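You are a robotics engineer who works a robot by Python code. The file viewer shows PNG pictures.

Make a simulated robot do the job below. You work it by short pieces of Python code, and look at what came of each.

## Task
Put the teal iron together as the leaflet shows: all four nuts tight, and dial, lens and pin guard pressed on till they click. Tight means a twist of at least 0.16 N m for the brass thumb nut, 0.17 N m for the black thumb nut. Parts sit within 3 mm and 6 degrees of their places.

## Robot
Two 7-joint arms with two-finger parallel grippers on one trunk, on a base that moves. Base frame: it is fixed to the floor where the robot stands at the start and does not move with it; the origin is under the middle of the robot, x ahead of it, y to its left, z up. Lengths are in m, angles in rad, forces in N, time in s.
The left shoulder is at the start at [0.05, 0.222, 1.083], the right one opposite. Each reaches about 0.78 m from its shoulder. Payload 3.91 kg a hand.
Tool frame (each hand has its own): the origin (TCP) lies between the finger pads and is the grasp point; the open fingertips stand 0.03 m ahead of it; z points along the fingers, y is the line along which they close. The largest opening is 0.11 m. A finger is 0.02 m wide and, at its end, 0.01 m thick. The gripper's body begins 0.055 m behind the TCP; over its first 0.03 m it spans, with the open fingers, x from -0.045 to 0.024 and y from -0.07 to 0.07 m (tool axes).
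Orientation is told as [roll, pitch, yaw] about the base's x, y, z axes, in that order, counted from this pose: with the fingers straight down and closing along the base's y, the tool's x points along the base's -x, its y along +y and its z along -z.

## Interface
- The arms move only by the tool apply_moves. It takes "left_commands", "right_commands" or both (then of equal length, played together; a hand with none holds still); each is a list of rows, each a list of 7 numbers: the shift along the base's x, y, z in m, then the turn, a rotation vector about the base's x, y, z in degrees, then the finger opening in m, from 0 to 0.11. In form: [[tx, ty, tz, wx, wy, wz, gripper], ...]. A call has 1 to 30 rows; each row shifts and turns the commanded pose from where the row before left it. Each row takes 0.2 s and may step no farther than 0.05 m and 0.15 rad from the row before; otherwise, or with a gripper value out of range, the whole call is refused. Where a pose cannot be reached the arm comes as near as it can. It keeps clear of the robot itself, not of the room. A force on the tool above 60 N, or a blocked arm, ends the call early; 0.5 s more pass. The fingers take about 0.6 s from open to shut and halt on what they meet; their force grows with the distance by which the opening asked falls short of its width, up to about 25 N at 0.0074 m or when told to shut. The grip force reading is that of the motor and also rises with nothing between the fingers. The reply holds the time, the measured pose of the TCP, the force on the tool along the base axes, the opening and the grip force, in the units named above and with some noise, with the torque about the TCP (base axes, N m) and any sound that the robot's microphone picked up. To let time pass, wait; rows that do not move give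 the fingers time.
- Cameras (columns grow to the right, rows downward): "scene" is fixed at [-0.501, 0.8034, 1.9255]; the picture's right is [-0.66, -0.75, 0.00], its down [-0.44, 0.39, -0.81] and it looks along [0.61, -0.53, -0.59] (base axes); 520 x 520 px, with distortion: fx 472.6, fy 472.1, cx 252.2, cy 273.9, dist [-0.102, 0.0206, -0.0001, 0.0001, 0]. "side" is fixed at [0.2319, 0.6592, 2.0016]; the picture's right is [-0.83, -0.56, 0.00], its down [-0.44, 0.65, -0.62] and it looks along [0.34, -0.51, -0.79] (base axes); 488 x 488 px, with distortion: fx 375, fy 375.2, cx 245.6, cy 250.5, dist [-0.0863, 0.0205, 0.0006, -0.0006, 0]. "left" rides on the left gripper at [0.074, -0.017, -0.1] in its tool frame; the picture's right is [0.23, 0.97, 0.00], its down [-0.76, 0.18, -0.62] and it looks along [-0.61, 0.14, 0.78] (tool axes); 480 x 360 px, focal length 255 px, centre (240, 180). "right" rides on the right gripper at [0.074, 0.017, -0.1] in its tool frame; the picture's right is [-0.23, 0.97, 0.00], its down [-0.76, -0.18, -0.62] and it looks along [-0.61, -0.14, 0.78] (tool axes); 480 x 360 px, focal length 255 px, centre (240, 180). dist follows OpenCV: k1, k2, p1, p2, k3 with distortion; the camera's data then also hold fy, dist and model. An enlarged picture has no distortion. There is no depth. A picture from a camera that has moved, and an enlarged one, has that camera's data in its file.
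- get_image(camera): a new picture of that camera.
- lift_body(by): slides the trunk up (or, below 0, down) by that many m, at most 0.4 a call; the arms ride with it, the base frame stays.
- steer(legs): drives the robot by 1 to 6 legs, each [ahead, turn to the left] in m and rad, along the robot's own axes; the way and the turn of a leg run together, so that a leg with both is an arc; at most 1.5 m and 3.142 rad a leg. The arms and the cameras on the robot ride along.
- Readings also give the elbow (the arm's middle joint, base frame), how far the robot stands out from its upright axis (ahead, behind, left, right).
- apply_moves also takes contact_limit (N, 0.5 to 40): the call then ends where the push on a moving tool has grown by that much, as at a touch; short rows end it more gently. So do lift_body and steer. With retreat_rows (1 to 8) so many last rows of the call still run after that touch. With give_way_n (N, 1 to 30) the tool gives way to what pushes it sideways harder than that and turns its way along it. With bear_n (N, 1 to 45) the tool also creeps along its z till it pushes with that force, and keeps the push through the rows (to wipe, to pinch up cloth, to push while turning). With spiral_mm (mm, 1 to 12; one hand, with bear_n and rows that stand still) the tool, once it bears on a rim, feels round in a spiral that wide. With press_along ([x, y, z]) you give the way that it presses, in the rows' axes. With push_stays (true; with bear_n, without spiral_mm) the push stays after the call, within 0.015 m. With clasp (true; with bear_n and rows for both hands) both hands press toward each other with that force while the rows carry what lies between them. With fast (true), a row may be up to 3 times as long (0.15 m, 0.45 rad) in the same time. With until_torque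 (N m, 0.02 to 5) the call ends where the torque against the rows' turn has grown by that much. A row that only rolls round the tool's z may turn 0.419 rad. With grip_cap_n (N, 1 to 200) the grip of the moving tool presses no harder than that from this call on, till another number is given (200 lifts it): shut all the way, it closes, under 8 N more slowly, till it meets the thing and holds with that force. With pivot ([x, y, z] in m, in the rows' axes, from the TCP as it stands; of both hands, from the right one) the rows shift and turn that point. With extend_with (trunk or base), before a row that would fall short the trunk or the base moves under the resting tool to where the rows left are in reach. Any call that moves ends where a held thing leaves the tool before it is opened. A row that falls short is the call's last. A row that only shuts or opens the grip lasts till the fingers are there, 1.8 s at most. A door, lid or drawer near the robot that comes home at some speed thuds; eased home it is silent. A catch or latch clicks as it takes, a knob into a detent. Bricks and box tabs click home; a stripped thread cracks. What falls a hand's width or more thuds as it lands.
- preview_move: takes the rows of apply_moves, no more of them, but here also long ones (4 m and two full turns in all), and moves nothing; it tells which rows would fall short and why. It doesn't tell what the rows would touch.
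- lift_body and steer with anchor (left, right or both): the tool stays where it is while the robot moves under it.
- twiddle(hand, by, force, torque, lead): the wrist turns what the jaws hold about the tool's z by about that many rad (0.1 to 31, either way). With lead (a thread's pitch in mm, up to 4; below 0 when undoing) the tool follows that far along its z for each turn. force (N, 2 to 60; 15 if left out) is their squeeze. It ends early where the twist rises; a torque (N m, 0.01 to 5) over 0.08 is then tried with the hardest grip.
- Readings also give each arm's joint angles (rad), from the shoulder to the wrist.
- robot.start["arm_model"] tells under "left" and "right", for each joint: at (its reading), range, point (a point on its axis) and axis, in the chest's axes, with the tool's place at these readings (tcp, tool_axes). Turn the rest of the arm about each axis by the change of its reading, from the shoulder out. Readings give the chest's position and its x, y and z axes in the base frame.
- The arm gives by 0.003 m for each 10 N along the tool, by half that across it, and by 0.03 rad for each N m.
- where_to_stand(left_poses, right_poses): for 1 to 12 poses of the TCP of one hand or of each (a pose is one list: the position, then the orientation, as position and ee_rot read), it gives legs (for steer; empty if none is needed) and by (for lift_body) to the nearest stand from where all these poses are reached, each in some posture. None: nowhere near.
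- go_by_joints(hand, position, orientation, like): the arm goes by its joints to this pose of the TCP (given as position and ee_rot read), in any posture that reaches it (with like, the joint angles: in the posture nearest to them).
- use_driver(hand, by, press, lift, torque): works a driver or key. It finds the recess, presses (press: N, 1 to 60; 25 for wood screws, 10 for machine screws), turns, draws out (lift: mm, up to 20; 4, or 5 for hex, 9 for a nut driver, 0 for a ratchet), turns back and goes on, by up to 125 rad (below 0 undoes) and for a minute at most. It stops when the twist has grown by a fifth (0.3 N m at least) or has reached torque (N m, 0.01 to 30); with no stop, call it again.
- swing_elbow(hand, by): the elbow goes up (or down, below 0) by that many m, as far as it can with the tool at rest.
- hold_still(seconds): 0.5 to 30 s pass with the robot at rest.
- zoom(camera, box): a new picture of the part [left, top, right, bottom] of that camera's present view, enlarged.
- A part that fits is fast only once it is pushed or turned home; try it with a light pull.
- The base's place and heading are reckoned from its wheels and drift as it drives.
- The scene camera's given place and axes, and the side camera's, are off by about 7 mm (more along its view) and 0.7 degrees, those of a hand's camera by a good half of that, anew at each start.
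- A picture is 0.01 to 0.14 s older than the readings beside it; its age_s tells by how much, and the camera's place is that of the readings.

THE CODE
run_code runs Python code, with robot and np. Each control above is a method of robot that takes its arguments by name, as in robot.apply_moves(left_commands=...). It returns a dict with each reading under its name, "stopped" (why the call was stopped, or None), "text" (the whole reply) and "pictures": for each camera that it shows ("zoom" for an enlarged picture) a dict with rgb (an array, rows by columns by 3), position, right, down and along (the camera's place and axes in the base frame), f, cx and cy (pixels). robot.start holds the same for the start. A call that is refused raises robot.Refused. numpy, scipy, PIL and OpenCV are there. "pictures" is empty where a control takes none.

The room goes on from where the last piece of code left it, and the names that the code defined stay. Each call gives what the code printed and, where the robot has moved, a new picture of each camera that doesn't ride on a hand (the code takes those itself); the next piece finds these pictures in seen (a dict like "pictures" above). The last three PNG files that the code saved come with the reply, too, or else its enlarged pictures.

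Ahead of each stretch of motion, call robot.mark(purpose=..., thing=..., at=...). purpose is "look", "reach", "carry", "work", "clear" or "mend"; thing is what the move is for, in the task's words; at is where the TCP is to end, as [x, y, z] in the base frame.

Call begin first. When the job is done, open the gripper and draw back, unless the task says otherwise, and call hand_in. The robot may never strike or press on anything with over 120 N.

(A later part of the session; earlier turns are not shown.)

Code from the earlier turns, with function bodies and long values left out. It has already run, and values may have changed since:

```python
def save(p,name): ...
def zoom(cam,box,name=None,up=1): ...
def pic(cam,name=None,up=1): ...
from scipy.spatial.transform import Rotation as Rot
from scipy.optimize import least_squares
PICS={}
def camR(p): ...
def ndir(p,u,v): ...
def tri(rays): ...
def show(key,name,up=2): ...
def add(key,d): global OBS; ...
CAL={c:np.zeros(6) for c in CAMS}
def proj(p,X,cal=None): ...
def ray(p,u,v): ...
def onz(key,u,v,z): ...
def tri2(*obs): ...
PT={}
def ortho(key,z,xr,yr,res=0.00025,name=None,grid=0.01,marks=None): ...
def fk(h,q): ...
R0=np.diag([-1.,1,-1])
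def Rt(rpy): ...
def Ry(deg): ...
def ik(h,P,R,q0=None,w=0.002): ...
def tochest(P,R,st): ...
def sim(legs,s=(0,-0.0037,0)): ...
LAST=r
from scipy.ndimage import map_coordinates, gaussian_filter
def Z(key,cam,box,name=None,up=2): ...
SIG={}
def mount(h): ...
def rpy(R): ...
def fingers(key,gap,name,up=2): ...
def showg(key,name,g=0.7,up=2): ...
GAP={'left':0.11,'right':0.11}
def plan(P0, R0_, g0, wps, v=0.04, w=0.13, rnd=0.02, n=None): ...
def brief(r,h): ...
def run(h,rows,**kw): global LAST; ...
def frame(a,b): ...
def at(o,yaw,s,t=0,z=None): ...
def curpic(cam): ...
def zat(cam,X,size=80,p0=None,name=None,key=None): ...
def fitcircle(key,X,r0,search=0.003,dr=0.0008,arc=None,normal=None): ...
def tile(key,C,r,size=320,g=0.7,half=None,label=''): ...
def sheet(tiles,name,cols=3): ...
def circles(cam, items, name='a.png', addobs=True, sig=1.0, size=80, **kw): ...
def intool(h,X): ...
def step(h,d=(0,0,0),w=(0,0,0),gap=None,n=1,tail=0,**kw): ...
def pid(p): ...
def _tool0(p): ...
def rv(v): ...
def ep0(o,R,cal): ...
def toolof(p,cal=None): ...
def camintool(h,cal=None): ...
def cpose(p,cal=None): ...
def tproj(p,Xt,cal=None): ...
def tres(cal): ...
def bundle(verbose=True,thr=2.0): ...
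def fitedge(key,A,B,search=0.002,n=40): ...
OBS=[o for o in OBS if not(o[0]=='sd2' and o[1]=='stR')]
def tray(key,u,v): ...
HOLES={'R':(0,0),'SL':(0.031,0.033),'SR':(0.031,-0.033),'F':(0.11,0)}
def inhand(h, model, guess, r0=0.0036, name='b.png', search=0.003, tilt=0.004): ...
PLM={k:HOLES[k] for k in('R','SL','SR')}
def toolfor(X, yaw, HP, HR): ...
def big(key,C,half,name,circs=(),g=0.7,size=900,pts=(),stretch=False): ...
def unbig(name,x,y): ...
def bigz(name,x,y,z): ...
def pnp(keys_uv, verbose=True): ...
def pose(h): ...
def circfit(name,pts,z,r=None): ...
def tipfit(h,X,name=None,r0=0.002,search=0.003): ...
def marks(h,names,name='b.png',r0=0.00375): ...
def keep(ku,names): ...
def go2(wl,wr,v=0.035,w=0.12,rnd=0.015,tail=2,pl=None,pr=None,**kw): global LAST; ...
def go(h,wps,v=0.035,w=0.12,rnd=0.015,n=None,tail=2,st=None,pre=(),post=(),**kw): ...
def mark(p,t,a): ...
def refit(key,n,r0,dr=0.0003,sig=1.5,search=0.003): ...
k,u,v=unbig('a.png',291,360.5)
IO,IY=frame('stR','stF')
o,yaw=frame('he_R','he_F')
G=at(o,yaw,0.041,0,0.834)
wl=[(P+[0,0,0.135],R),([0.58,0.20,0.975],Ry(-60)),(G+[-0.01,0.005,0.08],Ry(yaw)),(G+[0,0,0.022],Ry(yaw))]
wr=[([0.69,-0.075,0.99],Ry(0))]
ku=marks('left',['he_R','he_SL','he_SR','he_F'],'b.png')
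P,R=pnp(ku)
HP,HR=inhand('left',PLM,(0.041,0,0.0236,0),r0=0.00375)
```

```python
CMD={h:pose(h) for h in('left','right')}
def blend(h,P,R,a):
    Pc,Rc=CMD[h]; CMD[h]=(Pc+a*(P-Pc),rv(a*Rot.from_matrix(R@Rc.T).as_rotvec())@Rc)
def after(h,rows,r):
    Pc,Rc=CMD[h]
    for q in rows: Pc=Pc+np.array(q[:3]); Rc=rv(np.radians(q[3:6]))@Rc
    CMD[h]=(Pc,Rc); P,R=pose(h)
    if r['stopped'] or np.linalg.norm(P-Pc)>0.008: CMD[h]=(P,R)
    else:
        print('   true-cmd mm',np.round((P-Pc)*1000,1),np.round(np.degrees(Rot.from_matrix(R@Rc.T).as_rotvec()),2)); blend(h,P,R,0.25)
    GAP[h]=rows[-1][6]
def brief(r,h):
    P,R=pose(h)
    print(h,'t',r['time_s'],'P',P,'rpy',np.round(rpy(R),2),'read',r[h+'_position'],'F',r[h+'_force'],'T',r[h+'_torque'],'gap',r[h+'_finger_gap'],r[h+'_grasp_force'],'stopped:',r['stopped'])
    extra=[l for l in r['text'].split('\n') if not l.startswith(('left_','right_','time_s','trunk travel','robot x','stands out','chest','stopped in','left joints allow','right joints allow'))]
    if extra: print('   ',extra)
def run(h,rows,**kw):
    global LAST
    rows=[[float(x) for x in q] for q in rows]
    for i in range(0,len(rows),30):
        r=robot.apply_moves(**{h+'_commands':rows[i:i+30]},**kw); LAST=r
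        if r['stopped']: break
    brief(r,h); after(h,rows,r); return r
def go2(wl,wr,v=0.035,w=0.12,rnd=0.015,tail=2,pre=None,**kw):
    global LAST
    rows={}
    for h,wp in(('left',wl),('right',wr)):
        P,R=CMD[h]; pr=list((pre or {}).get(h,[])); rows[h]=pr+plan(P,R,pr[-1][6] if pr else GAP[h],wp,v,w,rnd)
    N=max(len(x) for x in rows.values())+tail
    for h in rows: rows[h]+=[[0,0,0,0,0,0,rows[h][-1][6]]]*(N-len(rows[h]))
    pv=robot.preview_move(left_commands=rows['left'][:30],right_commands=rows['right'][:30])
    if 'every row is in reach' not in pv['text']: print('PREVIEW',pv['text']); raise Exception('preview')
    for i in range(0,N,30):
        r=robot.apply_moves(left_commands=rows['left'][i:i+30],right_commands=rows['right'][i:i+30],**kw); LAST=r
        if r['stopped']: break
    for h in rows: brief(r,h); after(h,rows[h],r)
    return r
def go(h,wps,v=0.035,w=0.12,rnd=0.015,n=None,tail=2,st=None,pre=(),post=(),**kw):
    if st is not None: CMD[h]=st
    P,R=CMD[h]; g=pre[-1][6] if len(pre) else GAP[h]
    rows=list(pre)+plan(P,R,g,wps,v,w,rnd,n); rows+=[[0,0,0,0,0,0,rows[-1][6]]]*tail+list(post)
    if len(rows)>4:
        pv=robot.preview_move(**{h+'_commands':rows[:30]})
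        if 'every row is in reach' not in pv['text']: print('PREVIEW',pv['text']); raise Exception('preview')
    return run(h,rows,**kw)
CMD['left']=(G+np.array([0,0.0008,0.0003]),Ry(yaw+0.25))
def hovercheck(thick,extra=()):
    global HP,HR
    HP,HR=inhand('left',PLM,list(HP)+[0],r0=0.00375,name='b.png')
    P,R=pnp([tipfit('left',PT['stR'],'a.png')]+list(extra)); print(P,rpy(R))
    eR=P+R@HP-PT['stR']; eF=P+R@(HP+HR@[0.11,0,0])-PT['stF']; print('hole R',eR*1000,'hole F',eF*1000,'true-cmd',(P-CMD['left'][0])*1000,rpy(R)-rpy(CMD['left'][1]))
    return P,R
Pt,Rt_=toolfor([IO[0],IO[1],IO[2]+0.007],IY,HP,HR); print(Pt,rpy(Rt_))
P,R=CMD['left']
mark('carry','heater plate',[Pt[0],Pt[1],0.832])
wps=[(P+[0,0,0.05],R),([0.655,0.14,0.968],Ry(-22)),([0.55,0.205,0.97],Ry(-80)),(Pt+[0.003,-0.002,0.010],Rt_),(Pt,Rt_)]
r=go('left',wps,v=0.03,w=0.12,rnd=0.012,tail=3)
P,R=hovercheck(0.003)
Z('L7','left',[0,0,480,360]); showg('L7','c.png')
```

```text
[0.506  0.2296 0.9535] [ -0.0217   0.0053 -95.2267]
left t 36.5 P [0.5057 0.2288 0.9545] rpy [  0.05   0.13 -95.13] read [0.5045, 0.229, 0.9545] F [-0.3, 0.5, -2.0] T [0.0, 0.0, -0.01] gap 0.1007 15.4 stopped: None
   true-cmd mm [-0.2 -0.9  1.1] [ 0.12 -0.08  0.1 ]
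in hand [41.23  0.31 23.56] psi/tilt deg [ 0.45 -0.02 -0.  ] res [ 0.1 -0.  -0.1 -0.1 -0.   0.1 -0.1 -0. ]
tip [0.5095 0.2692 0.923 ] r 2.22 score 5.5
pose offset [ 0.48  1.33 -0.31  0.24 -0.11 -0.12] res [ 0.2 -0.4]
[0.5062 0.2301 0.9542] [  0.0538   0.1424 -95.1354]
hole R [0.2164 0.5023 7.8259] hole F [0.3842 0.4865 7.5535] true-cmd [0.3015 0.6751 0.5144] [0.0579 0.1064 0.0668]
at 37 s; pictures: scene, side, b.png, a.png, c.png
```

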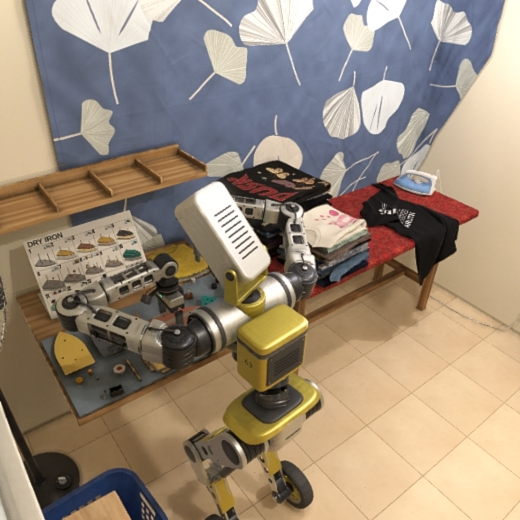

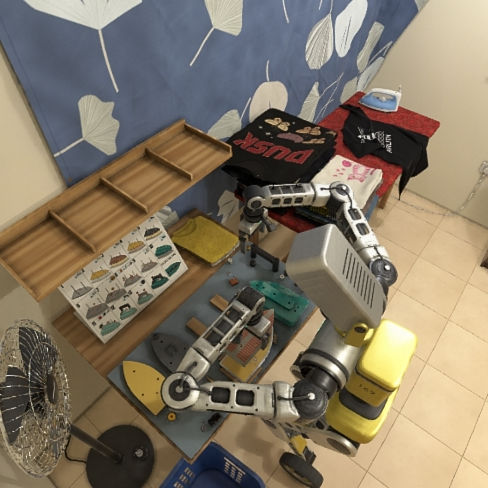

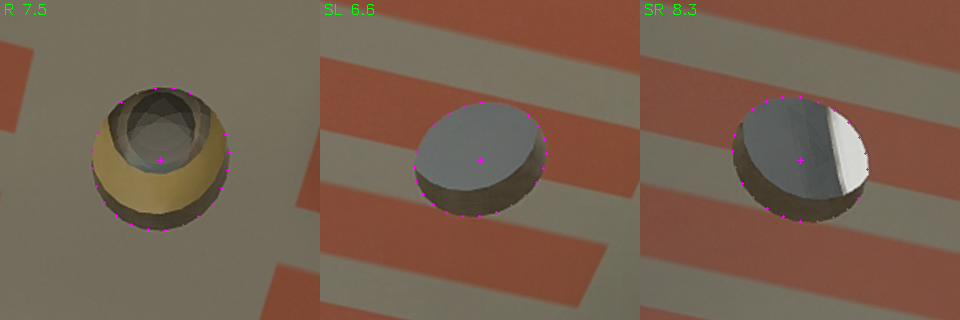

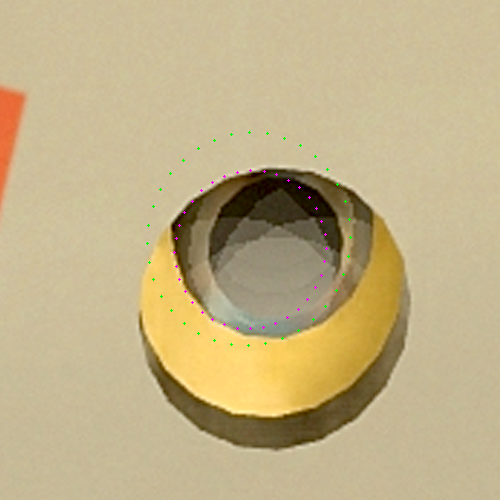

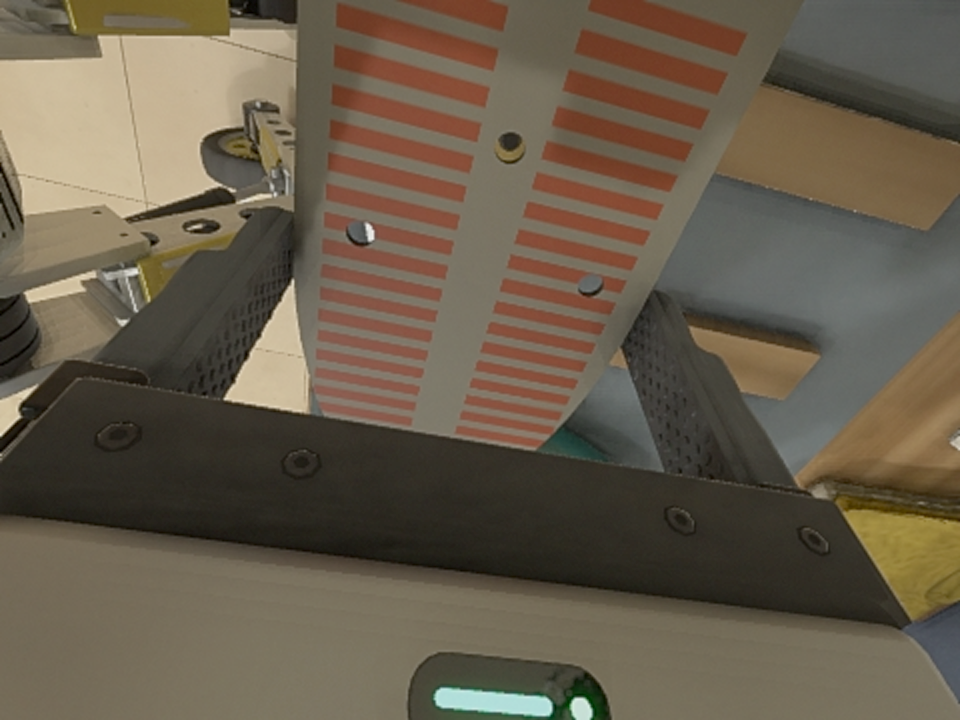

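```python
g=0.09
rows=[[0.0004,-0.0002,-0.002,0,0,0,g]]+[[0,0,-0.003,0,0,0,g]]*3+[[0,0,-0.015,0,0,0,g]]*6+[[0,0,-0.005,0,0,0,g]]*3+[[0,0,-0.002,0,0,0,g]]*5
r=run('left',rows,contact_limit=5)
Z('L8','left',[0,0,480,360]); showg('L8','a.png')
```

```text
left t 42.9 P [0.5073 0.23   0.8335] rpy [  0.04   0.06 -95.09] read [0.5068, 0.2298, 0.8355] F [-0.3, -0.6, -0.7] T [0.0, 0.0, 0.02] gap 0.1007 14.8 stopped: stopped in row 17 (left hand): the force on the tool changed by as much as was asked; the commanded pose now lies on the row's line, as far along as the tool got
at 43 s; pictures: scene, side, a.png
```

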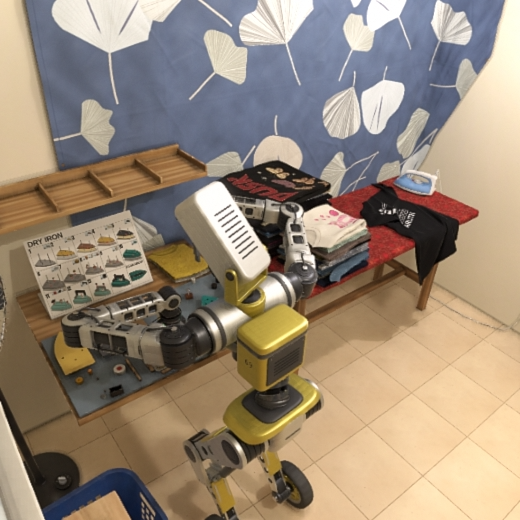

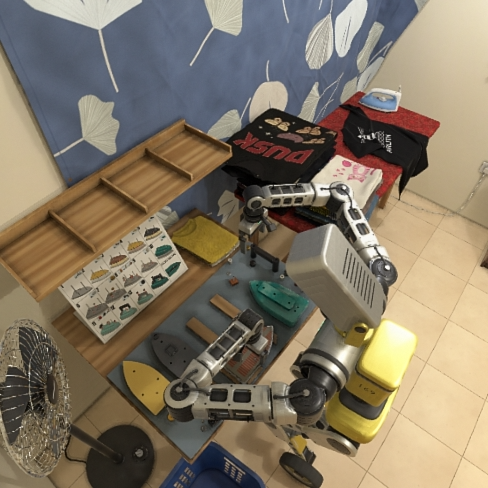

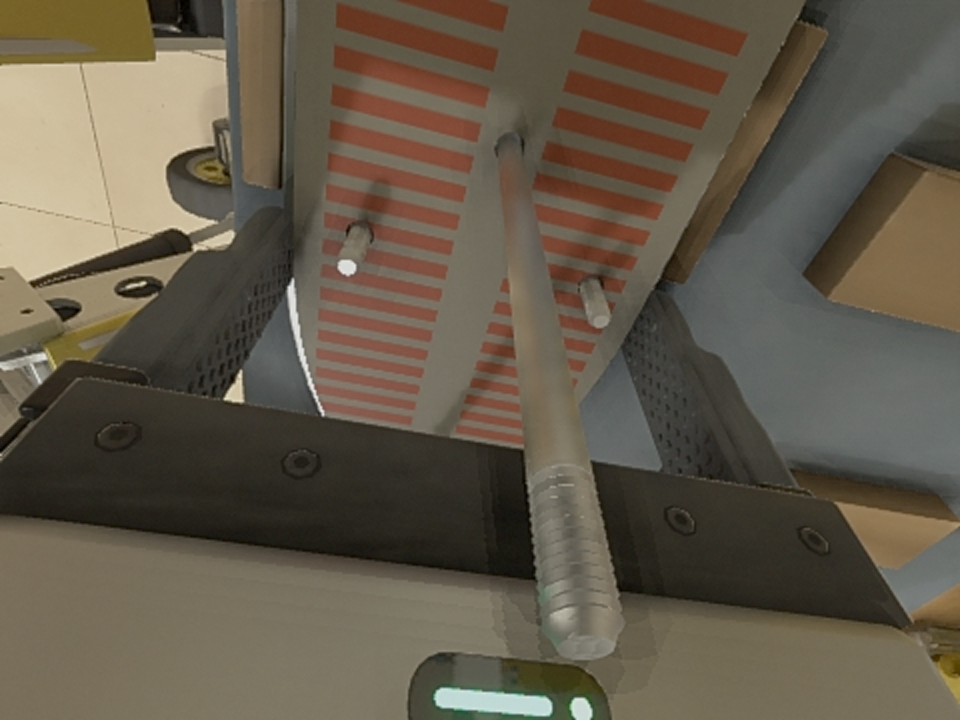

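```python
p=dict(robot.start['pictures']['side']); p.update(cam='side',ep=0,up=1); PICS['side0']=p
print('fan hub',tri2(('Lf0',866,517),('side0',37,403)))
print('fan cage edge at hub height',[onz('side0',72,405,z) for z in (1.0,1.1,1.2)],[onz('side0',40,322,z) for z in (1.0,1.1,1.2)])
```

```text
fan hub (array([0.877 , 0.7391, 0.959 ]), [0.0020593727719551013, 0.0020593727719552444])
fan cage edge at hub height [array([0.7672, 0.6849, 1.    ]), array([0.7135, 0.6826, 1.1   ]), array([0.6599, 0.6803, 1.2   ])] [array([1.0411, 0.5755, 1.    ]), array([0.9601, 0.5842, 1.1   ]), array([0.8791, 0.5928, 1.2   ])]
at 43 s; pictures: none, as the robot has not moved
```

```python
P,R=CMD['left']; o,yaw=frame('mB_R','mB_F'); G=at(o,yaw,0.041,0,(PT['mB_R'][2]+PT['mB_F'][2])/2+0.0005-0.007+0.03); print(G,yaw,PT['mB_F'])
mark('clear','heater plate',P+[0,0,0.13])
r=run('left',[[0,0,0.0005,0,0,0,0.11],[0,0,0,0,0,0,0.11]])
Z('L9','left',[0,0,480,360]); showg('L9','a.png')
mark('reach','second yellow sheet',G)
r=go('left',[(P+[0,0,0.135],R),([0.58,0.32,0.975],Ry(-65)),(G+[-0.01,-0.01,0.08],Ry(yaw)),(G+[0,0,0.022],Ry(yaw))],tail=3)
ku=marks('left',['mB_R','mB_SL','mB_SR','mB_F','pl_SL'],'b.png')
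P,R=pnp(ku); print(P,rpy(R),'err',(P-G-[0,0,0.022])*1000)
```

```text
[0.7141 0.5032 0.833 ] -5.854658692457112 [0.7828 0.4962 0.8095]
left t 43.7 P [0.5042 0.229  0.8341] rpy [  0.08   0.11 -95.13] read [0.5051, 0.2298, 0.8343] F [-0.3, -0.5, 0.1] T [0.02, 0.0, -0.02] gap 0.1103 0.1 stopped: None
   true-cmd mm [-3.2 -0.9  0. ] [ 0.05 -0.04 -0.03]
left t 48.6 P [0.7138 0.5033 0.8538] rpy [ 0.02 -0.14 -6.03] read [0.7129, 0.5034, 0.8543] F [-0.8, -0.5, 0.6] T [0.0, -0.01, -0.02] gap 0.1103 0.0 stopped: None
   true-cmd mm [-0.4  0.1 -1.2] [ 0.   -0.14 -0.17]
mB_R [0.6727 0.5078 0.8095] d mm [-0.59  0.39] dia 7.40 score 10.7 z63
mB_SL [0.7061 0.5371 0.8096] d mm [-1.26  0.13] dia 6.82 score 10.1 z64
mB_SR [0.6998 0.4724 0.8093] d mm [-1.    1.05] dia 6.96 score 9.0 z65
mB_F [0.7812 0.4972 0.8095] d mm [-1.51  0.97] dia 7.37 score 9.6 z66
pl_SL [0.6978 0.4099 0.8157] d mm [-0.8   1.58] dia 7.39 score 8.3 z67
pose offset [ 0.34 -0.68  1.49 -0.14  0.62 -1.93] res [ 0.8 -0.7  0.5  1.1 -1.   0.5 -0.7 -0.8 -0.1  0.1]
[0.7141 0.5027 0.8553] [ 0.0044 -0.1093 -6.1362] err [-0.0199 -0.5824  0.2894]
at 49 s; pictures: scene, side, a.png, b.png
```

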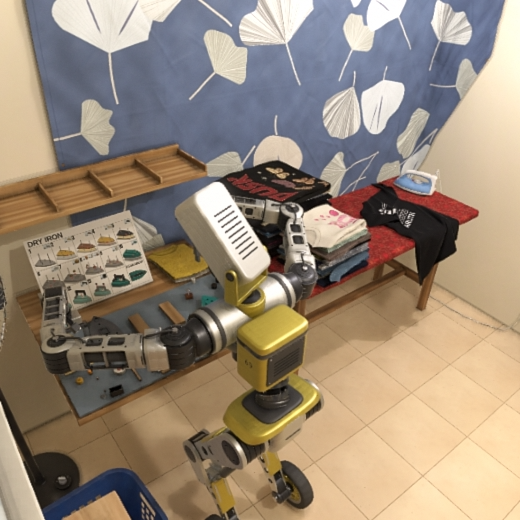

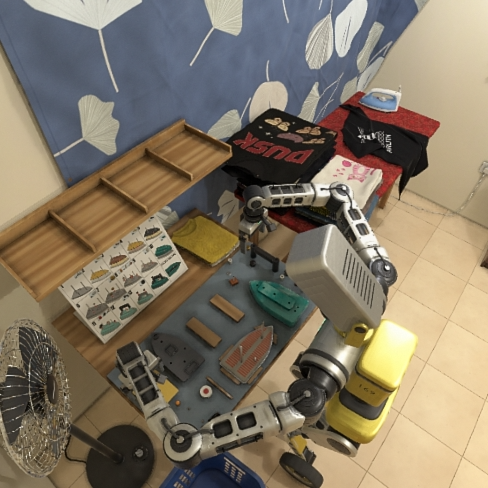

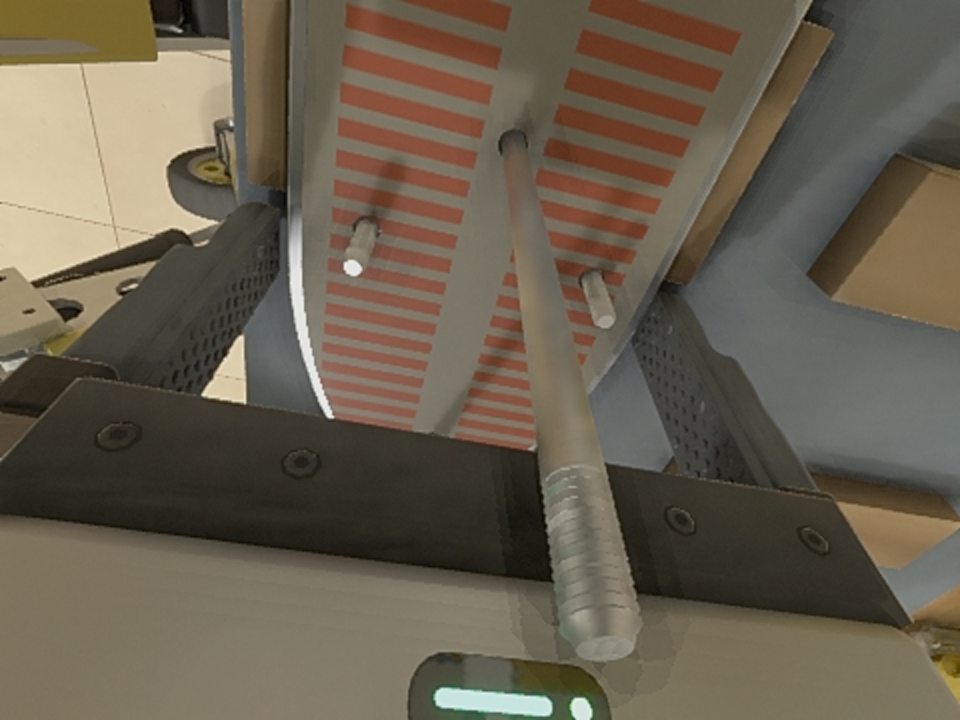

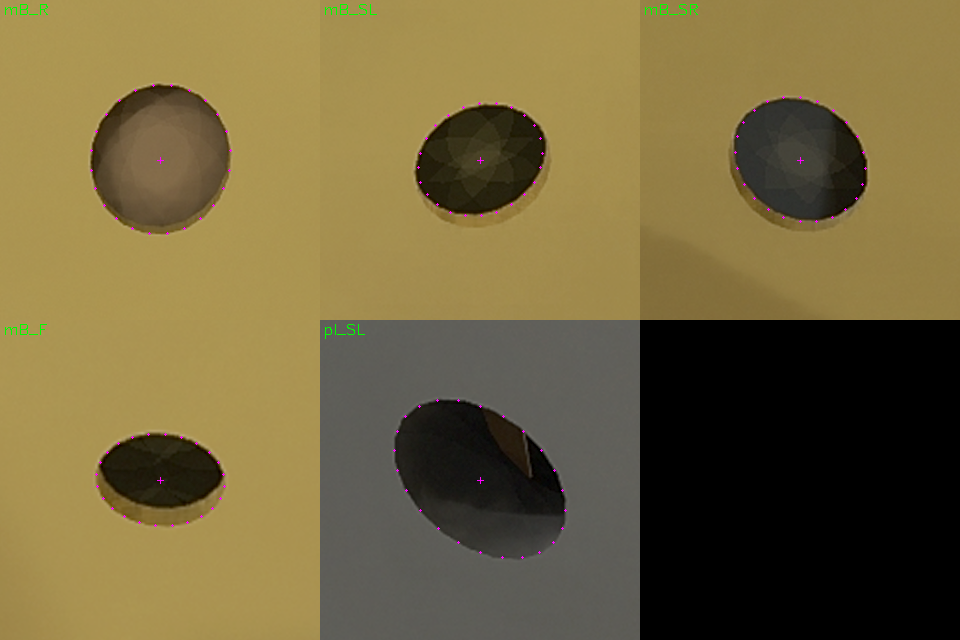

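```python
r=go('left',[(G+[0,0,0.012],Ry(yaw)),(G,)],v=0.012,tail=1,post=[[0,0,0,0,0,0,0.09]]*2)
HP,HR=inhand('left',PLM,(0.041,0,0.0232,0),r0=0.0036)
assert 0.098<r['left_finger_gap']<0.103
Pt,Rt_=toolfor([IO[0],IO[1],IO[2]+0.005],IY,HP,HR); print(Pt,rpy(Rt_))
P,R=CMD['left']
mark('carry','second yellow sheet',[Pt[0],Pt[1],0.832])
wps=[(P+[0,0,0.05],R),([0.67,0.43,0.965],Ry(-28)),([0.545,0.27,0.97],Ry(-82)),(Pt+[0.003,0.003,0.010],Rt_),(Pt,Rt_)]
r=go('left',wps,v=0.033,w=0.12,rnd=0.012,tail=3)
P,R=hovercheck(0.0015)
```

```text
left t 50.4 P [0.7147 0.5013 0.8329] rpy [ 0.02 -0.16 -6.13] read [0.7129, 0.5011, 0.8327] F [-1.6, 0.1, 0.4] T [-0.01, -0.01, 0.0] gap 0.1006 15.2 stopped: None
   true-cmd mm [ 0.6 -1.9 -0.1] [ 0.   -0.16 -0.28]
in hand [40.7  -0.29 23.56] psi/tilt deg [-0.6   0.22  0.08] res [-0.7 -0.7  0.1  0.9  0.8 -0.1  1.   0.4]
[0.5058 0.2303 0.9516] [  0.2213  -0.0825 -96.2644]
left t 54.7 P [0.5052 0.2301 0.9513] rpy [  0.02  -0.02 -96.52] read [0.5051, 0.231, 0.9514] F [0.6, 0.1, -2.0] T [-0.02, 0.02, 0.02] gap 0.1006 15.3 stopped: None
   true-cmd mm [-0.6 -0.2 -0.2] [ 0.08  0.19 -0.26]
in hand [40.78 -0.26 23.15] psi/tilt deg [-0.52 -0.05 -0.01] res [ 0.2  0.  -0.1 -0.1 -0.1  0.1 -0.2 -0. ]
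tip [0.5088 0.2703 0.923 ] r 2.22 score 4.7
pose offset [ 1.17  0.34 -0.    0.08 -0.27 -0.37] res [ 0.4 -0.1]
[0.5064 0.2304 0.9513] [  0.037   -0.0158 -96.5429]
hole R [0.7784 0.2619 5.2135] hole F [0.1096 0.3308 5.2596] true-cmd [ 0.7527  0.2168 -0.1859] [-0.1345  0.0515 -0.2143]
at 55 s; pictures: scene, side, b.png, a.png
```

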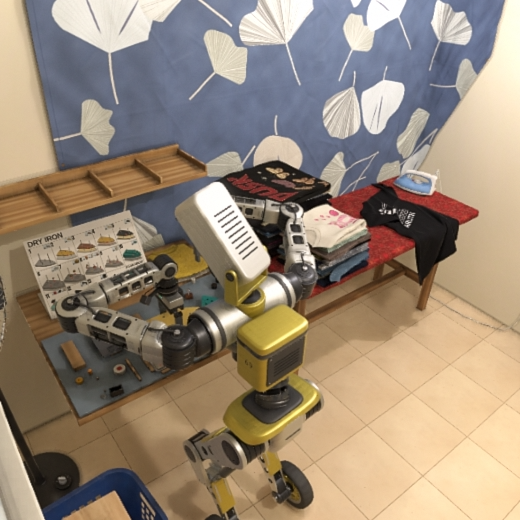

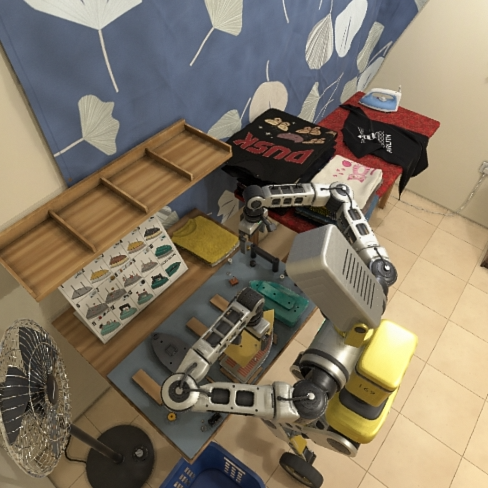

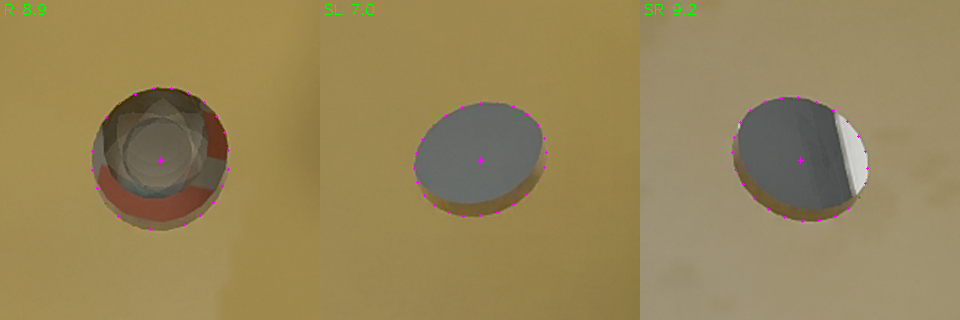

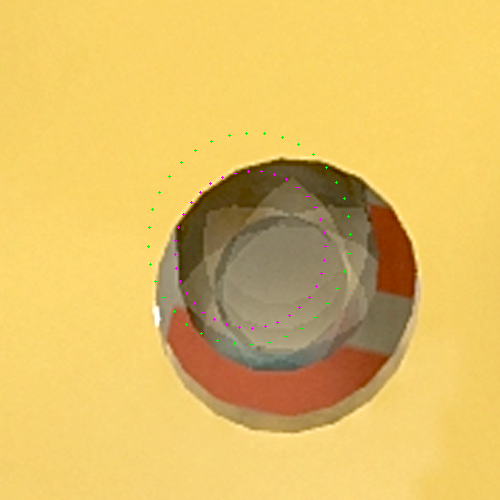

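```python
rows=[[0.0002,-0.0008,-0.0015,0,0,0.15,g]]+[[0,0,-0.003,0,0,0,g]]*3+[[0,0,-0.015,0,0,0,g]]*6+[[0,0,-0.005,0,0,0,g]]*3+[[0,0,-0.002,0,0,0,g]]*4
r=run('left',rows,contact_limit=5)
Z('L10','left',[0,0,480,360]); showg('L10','a.png')
```

```text
left t 57.3 P [0.5053 0.2292 0.9198] rpy [ -0.     0.   -96.33] read [0.504, 0.2303, 0.9195] F [0.0, -0.9, -1.3] T [-0.02, -0.01, 0.03] gap 0.1006 15.4 stopped: stopped in row 6 (left hand): the force on the tool changed by as much as was asked; the commanded pose now lies on the row's line, as far along as the tool got
at 57 s; pictures: scene, side, a.png
```

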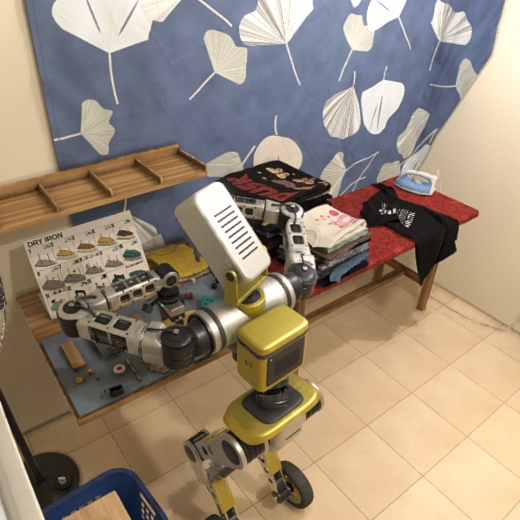

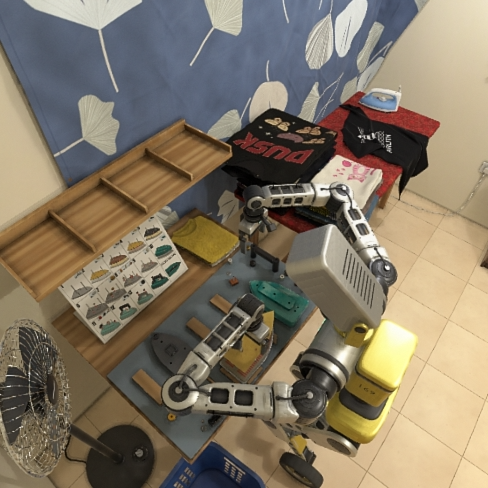

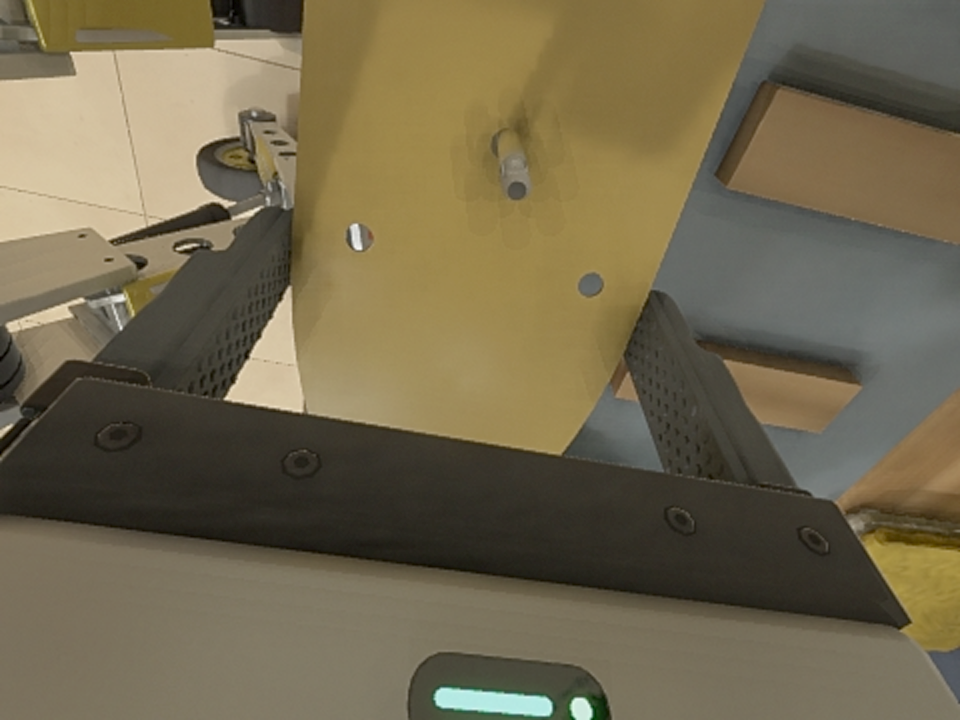

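```python
Z('s1','side',[225,305,295,375],'a.png'); Z('s2','scene',[145,280,215,350],'c.png')
p=PICS['L10']
uvs={'R':(506,143),'SL':(591,285),'SR':(360,237)}
def f(g):
    Rm=rv([g[4],g[5],0])@rv([0,0,g[3]])@R0
    return np.concatenate([tproj(p,g[:3]+Rm@np.array([*HOLES[n],0]))[0]-np.array(uvs[n])/2 for n in uvs]+[[(g[2]+0.0408*np.sin(g[5])-0.0232)/0.002]])
s=least_squares(f,[0.041,0,0.03,0,0,-0.1],x_scale=0.001); print(s.x[:3]*1000,np.degrees(s.x[3:]),s.fun)
print(LAST['text'])
```

```text
[40.4381 -0.3668 29.568 ] [ -0.7955  -0.7611 -10.3559] [-0.1128  0.4401  0.0582 -0.293   0.0669 -0.2803 -0.4832]
time_s: 57.3
left_position: [0.504, 0.2303, 0.9195]
left_ee_rot: [0.0, 0.0, -1.684]
left_force: [0.0, -0.9, -1.3]
left_torque: [-0.02, -0.01, 0.03]
left_finger_gap: 0.1006
left_grasp_force: 15.4
left_joint angles: [1.642, 0.641, -1.522, 2.292, 1.674, -1.602, -0.005]
left_elbow: [0.5154, 0.516, 1.1011]
right_position: [0.6908, -0.0762, 0.9891]
right_ee_rot: [-0.004, 0.0, -0.001]
right_force: [0.3, -0.3, -0.6]
right_torque: [0.0, 0.01, -0.02]
right_finger_gap: 0.1101
right_grasp_force: 0.0
right_joint angles: [1.826, 0.71, -1.618, 1.531, 1.756, -1.702, 0.808]
right_elbow: [0.4796, -0.2634, 1.1428]
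left joints allow a turn about the tool's z of: [2.967, -2.967]
trunk travel left (down, up): [-0.322, 0.161]
robot x, y, heading: [0.209, 0.1394, -0.02]
stands out: [0.537, 0.293, 0.442, 0.465]
chest position: [0.207, 0.1412, 1.0799]
chest axes: [[0.9998, -0.0212, -0.0001], [0.0212, 0.9998, 0.0001], [0.0001, -0.0001, 1.0]]
stopped in row 6 (left hand): the force on the tool changed by as much as was asked; the commanded pose now lies on the row's line, as far along as the tool got
at 57 s; pictures: a.png, c.png
```

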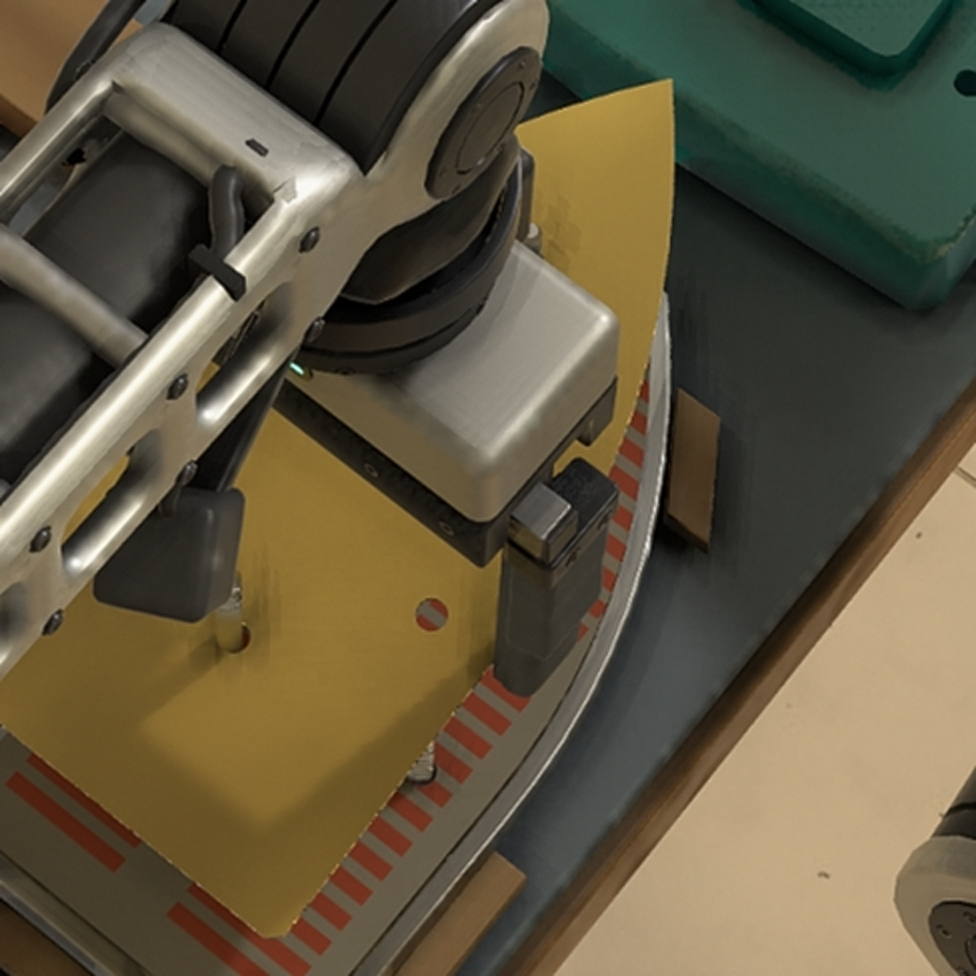

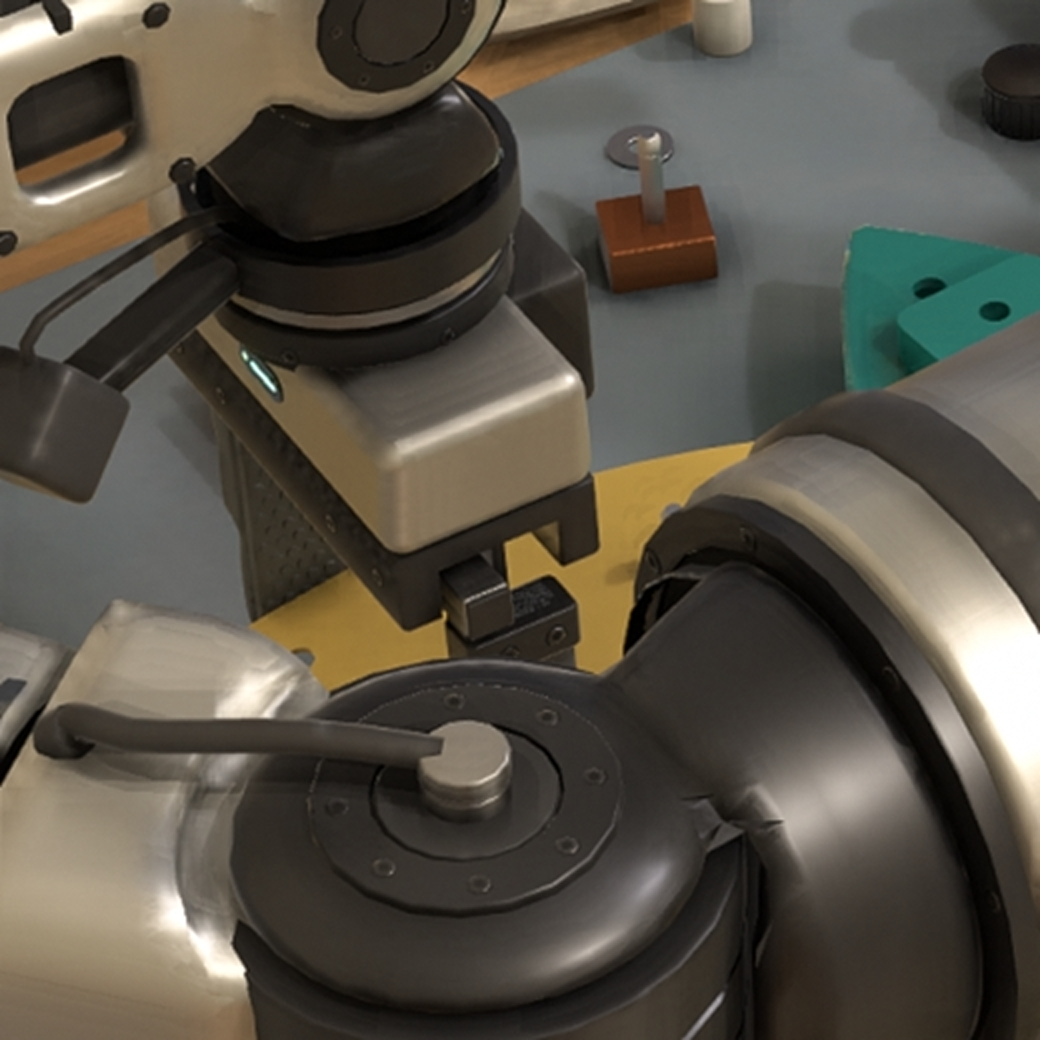

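```python
P,R=CMD['left']
mark('mend','second yellow sheet',P+[0,0,0.011])
r=run('left',[[0,0,0.003,0,0,0,g],[0,0,0.004,0,0,0,g],[0,0,0.004,0,0,0,g],[0,0,0,0,0,0,g],[0,0,0,0,0,0,g]],contact_limit=8)
Z('L11','left',[0,0,480,360]); showg('L11','a.png')
k=zat('left',P+R@HP,120,name='b.png')
```

```text
left t 58.4 P [0.5062 0.2288 0.9314] rpy [  0.09  -0.   -96.43] read [0.5039, 0.2313, 0.9289] F [-0.4, -0.2, 0.2] T [0.0, 0.02, -0.02] gap 0.1006 14.9 stopped: None
   true-cmd mm [ 0.8 -0.3  0.6] [-0.02 -0.09 -0.09]
at 58 s; pictures: scene, side, a.png, b.png
```

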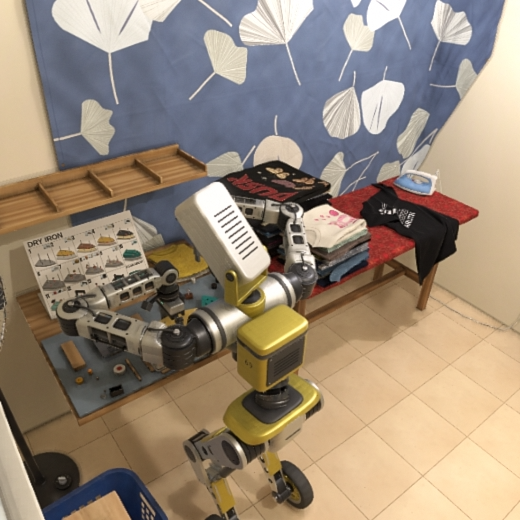

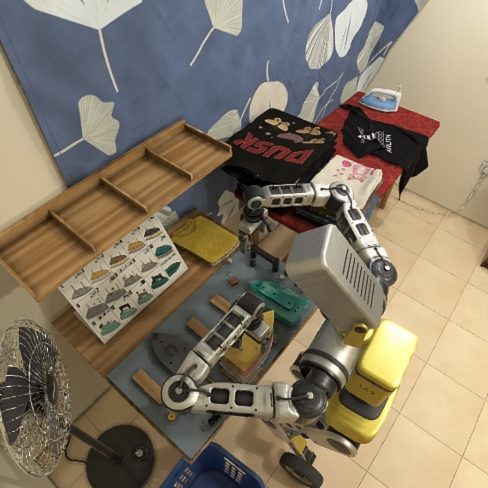

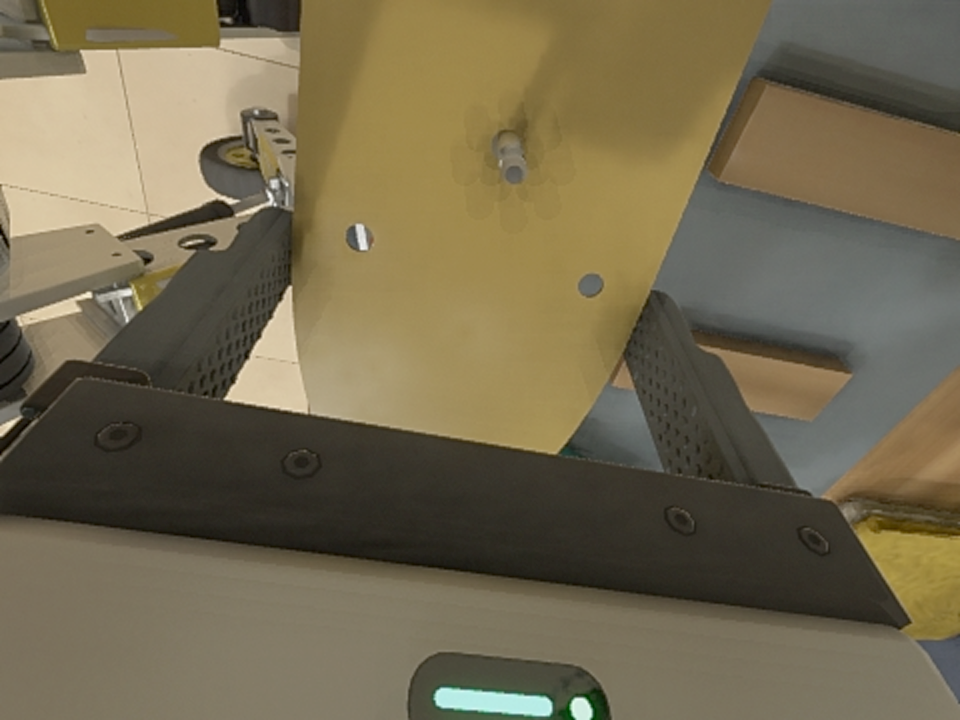

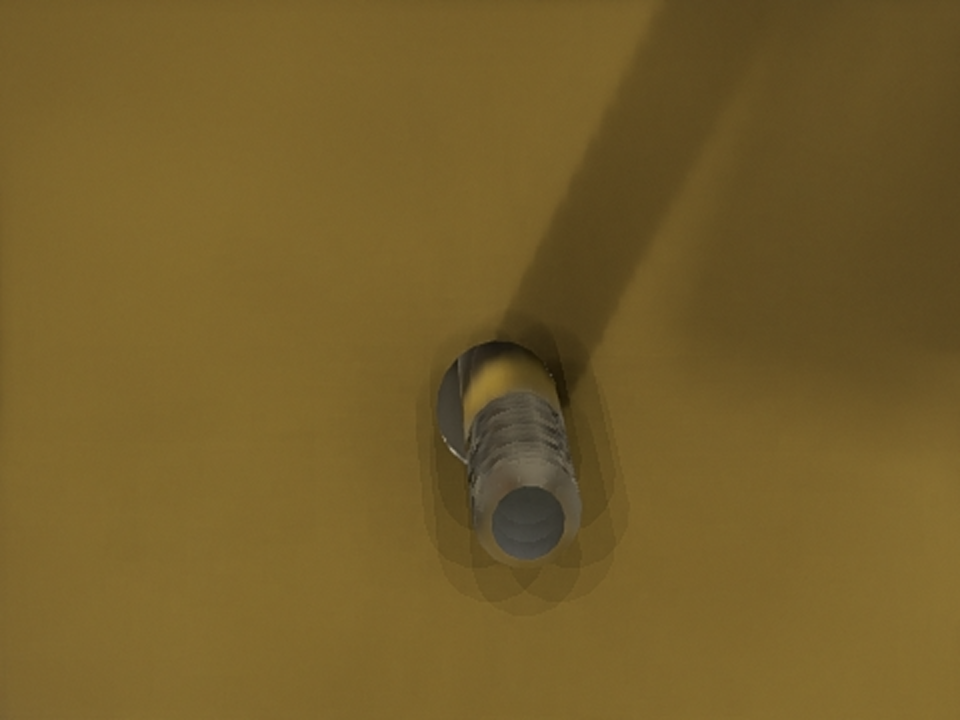

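```python
def edgepts(key,A,B,n=12,half=8):
    p=PICS[key]; im=gaussian_filter(p['rgb'].astype(float),(0.7,0.7,0)); A=np.array(A)/2;B=np.array(B)/2; d=(B-A)/np.linalg.norm(B-A); nn=np.array([-d[1],d[0]]); ss=np.arange(-half/2,half/2,0.05); out=[]
    for t in np.linspace(0,1,n):
        uv=A+(B-A)*t+ss[:,None]*nn-0.5
        c=np.stack([map_coordinates(im[:,:,k],[uv[:,1],uv[:,0]],order=3,prefilter=False,mode='nearest') for k in range(3)],-1)
        out.append(uv[np.linalg.norm(np.gradient(c,axis=0),axis=1).argmax()]+0.5)
    return np.array(out)
eL=edgepts('L11',(766,10),(665,245)); eR=edgepts('L11',(300,10),(294,200))
p=PICS['L11']; uvs={'R':(507,144),'SL':(591,285),'SR':(360,237)}
def f(g):
    Rm=rv([g[4],g[5],0])@rv([0,0,g[3]])@R0; r=[tproj(p,g[:3]+Rm@np.array([*HOLES[n],0]))[0]-np.array(uvs[n])/2 for n in uvs]
    for e,t in((eL,0.05),(eR,-0.05)):
        a,b=tproj(p,np.array([g[:3]+Rm@[s_,t,0] for s_ in(-0.03,0.03)])); d=(b-a)/np.linalg.norm(b-a); r.append(((e-a)@np.array([-d[1],d[0]])))
    return np.concatenate(r)
s=least_squares(f,[0.041,0,0.03,0,0,-0.1],x_scale=0.001,loss='soft_l1',f_scale=0.3); print(s.x[:3]*1000,np.degrees(s.x[3:]),np.round(s.fun,1))
gq=s.x; HP=gq[:3]; HR=rv([gq[4],gq[5],0])@rv([0,0,gq[3]])@R0
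P,R=pnp([tipfit('left',PT['stR'],'a.png')]); print(P,rpy(R))
print('hole R',(P+R@HP-PT['stR'])*1000,'hole F',(P+R@(HP+HR@[0.11,0,0])-PT['stF'])*1000)
```

```text
[41.3629 -0.4655 26.4805] [-0.5907  0.1317 -8.2649] [-0.1 -0.2  0.6  0.1 -0.9  0.1  0.2  0.2  0.1 -0.2 -0.  -0.1 -0.1  0.1 -0.  -0.2 -0.1 -0.  -0.1  0.3 -0.1 -0.3  0.1 -0.1  4.1  4.  -0.2 -0.2 -0.1  3.7]
tip [0.5114 0.2686 0.923 ] r 2.00 score 6.2
pose offset [-1.27  1.76 -0.72 -0.12  0.11  0.49] res [-0.3 -0.6]
[0.5049 0.2306 0.9307] [  0.0881  -0.0124 -96.3995]
hole R [ -0.9188   1.0191 -18.7332] hole F [-1.064   2.1855 -2.8977]
at 58 s; pictures: a.png
```

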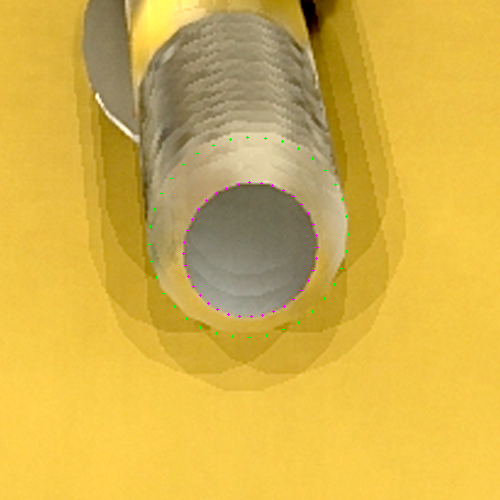

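```python
mid=P+R@(HP+HR@[0.055,0,0]); Rn=rv([0,0,np.radians(IY+0.1)])@HR.T
Pn=mid+[0.0008,0,-0.011]-Rn@(HP+HR@[0.055,0,0]); print(Pn,rpy(Rn))
mark('mend','second yellow sheet',Pn)
rows=plan(P,R,g,[(Pn,Rn)],v=0.005,w=0.04)+[[0,0,0,0,0,0,g]]*2
r=run('left',rows,contact_limit=8,grip_cap_n=25)
Z('L12','left',[0,0,480,360]); showg('L12','a.png')
P,R=pose('left'); k=zat('left',P+R@HP,100,name='b.png')
```

```text
[0.5053 0.2278 0.9214] [  0.1326   8.2649 -96.1502]
left t 60.2 P [0.5049 0.2279 0.9196] rpy [  0.04   8.25 -95.93] read [0.5056, 0.2282, 0.9189] F [-0.4, -1.4, 0.1] T [-0.06, -0.01, 0.02] gap 0.1004 24.8 stopped: None
   true-cmd mm [-1.1  1.6 -2. ] [-0.02  0.04  0.18]
at 60 s; pictures: scene, side, a.png, b.png
```

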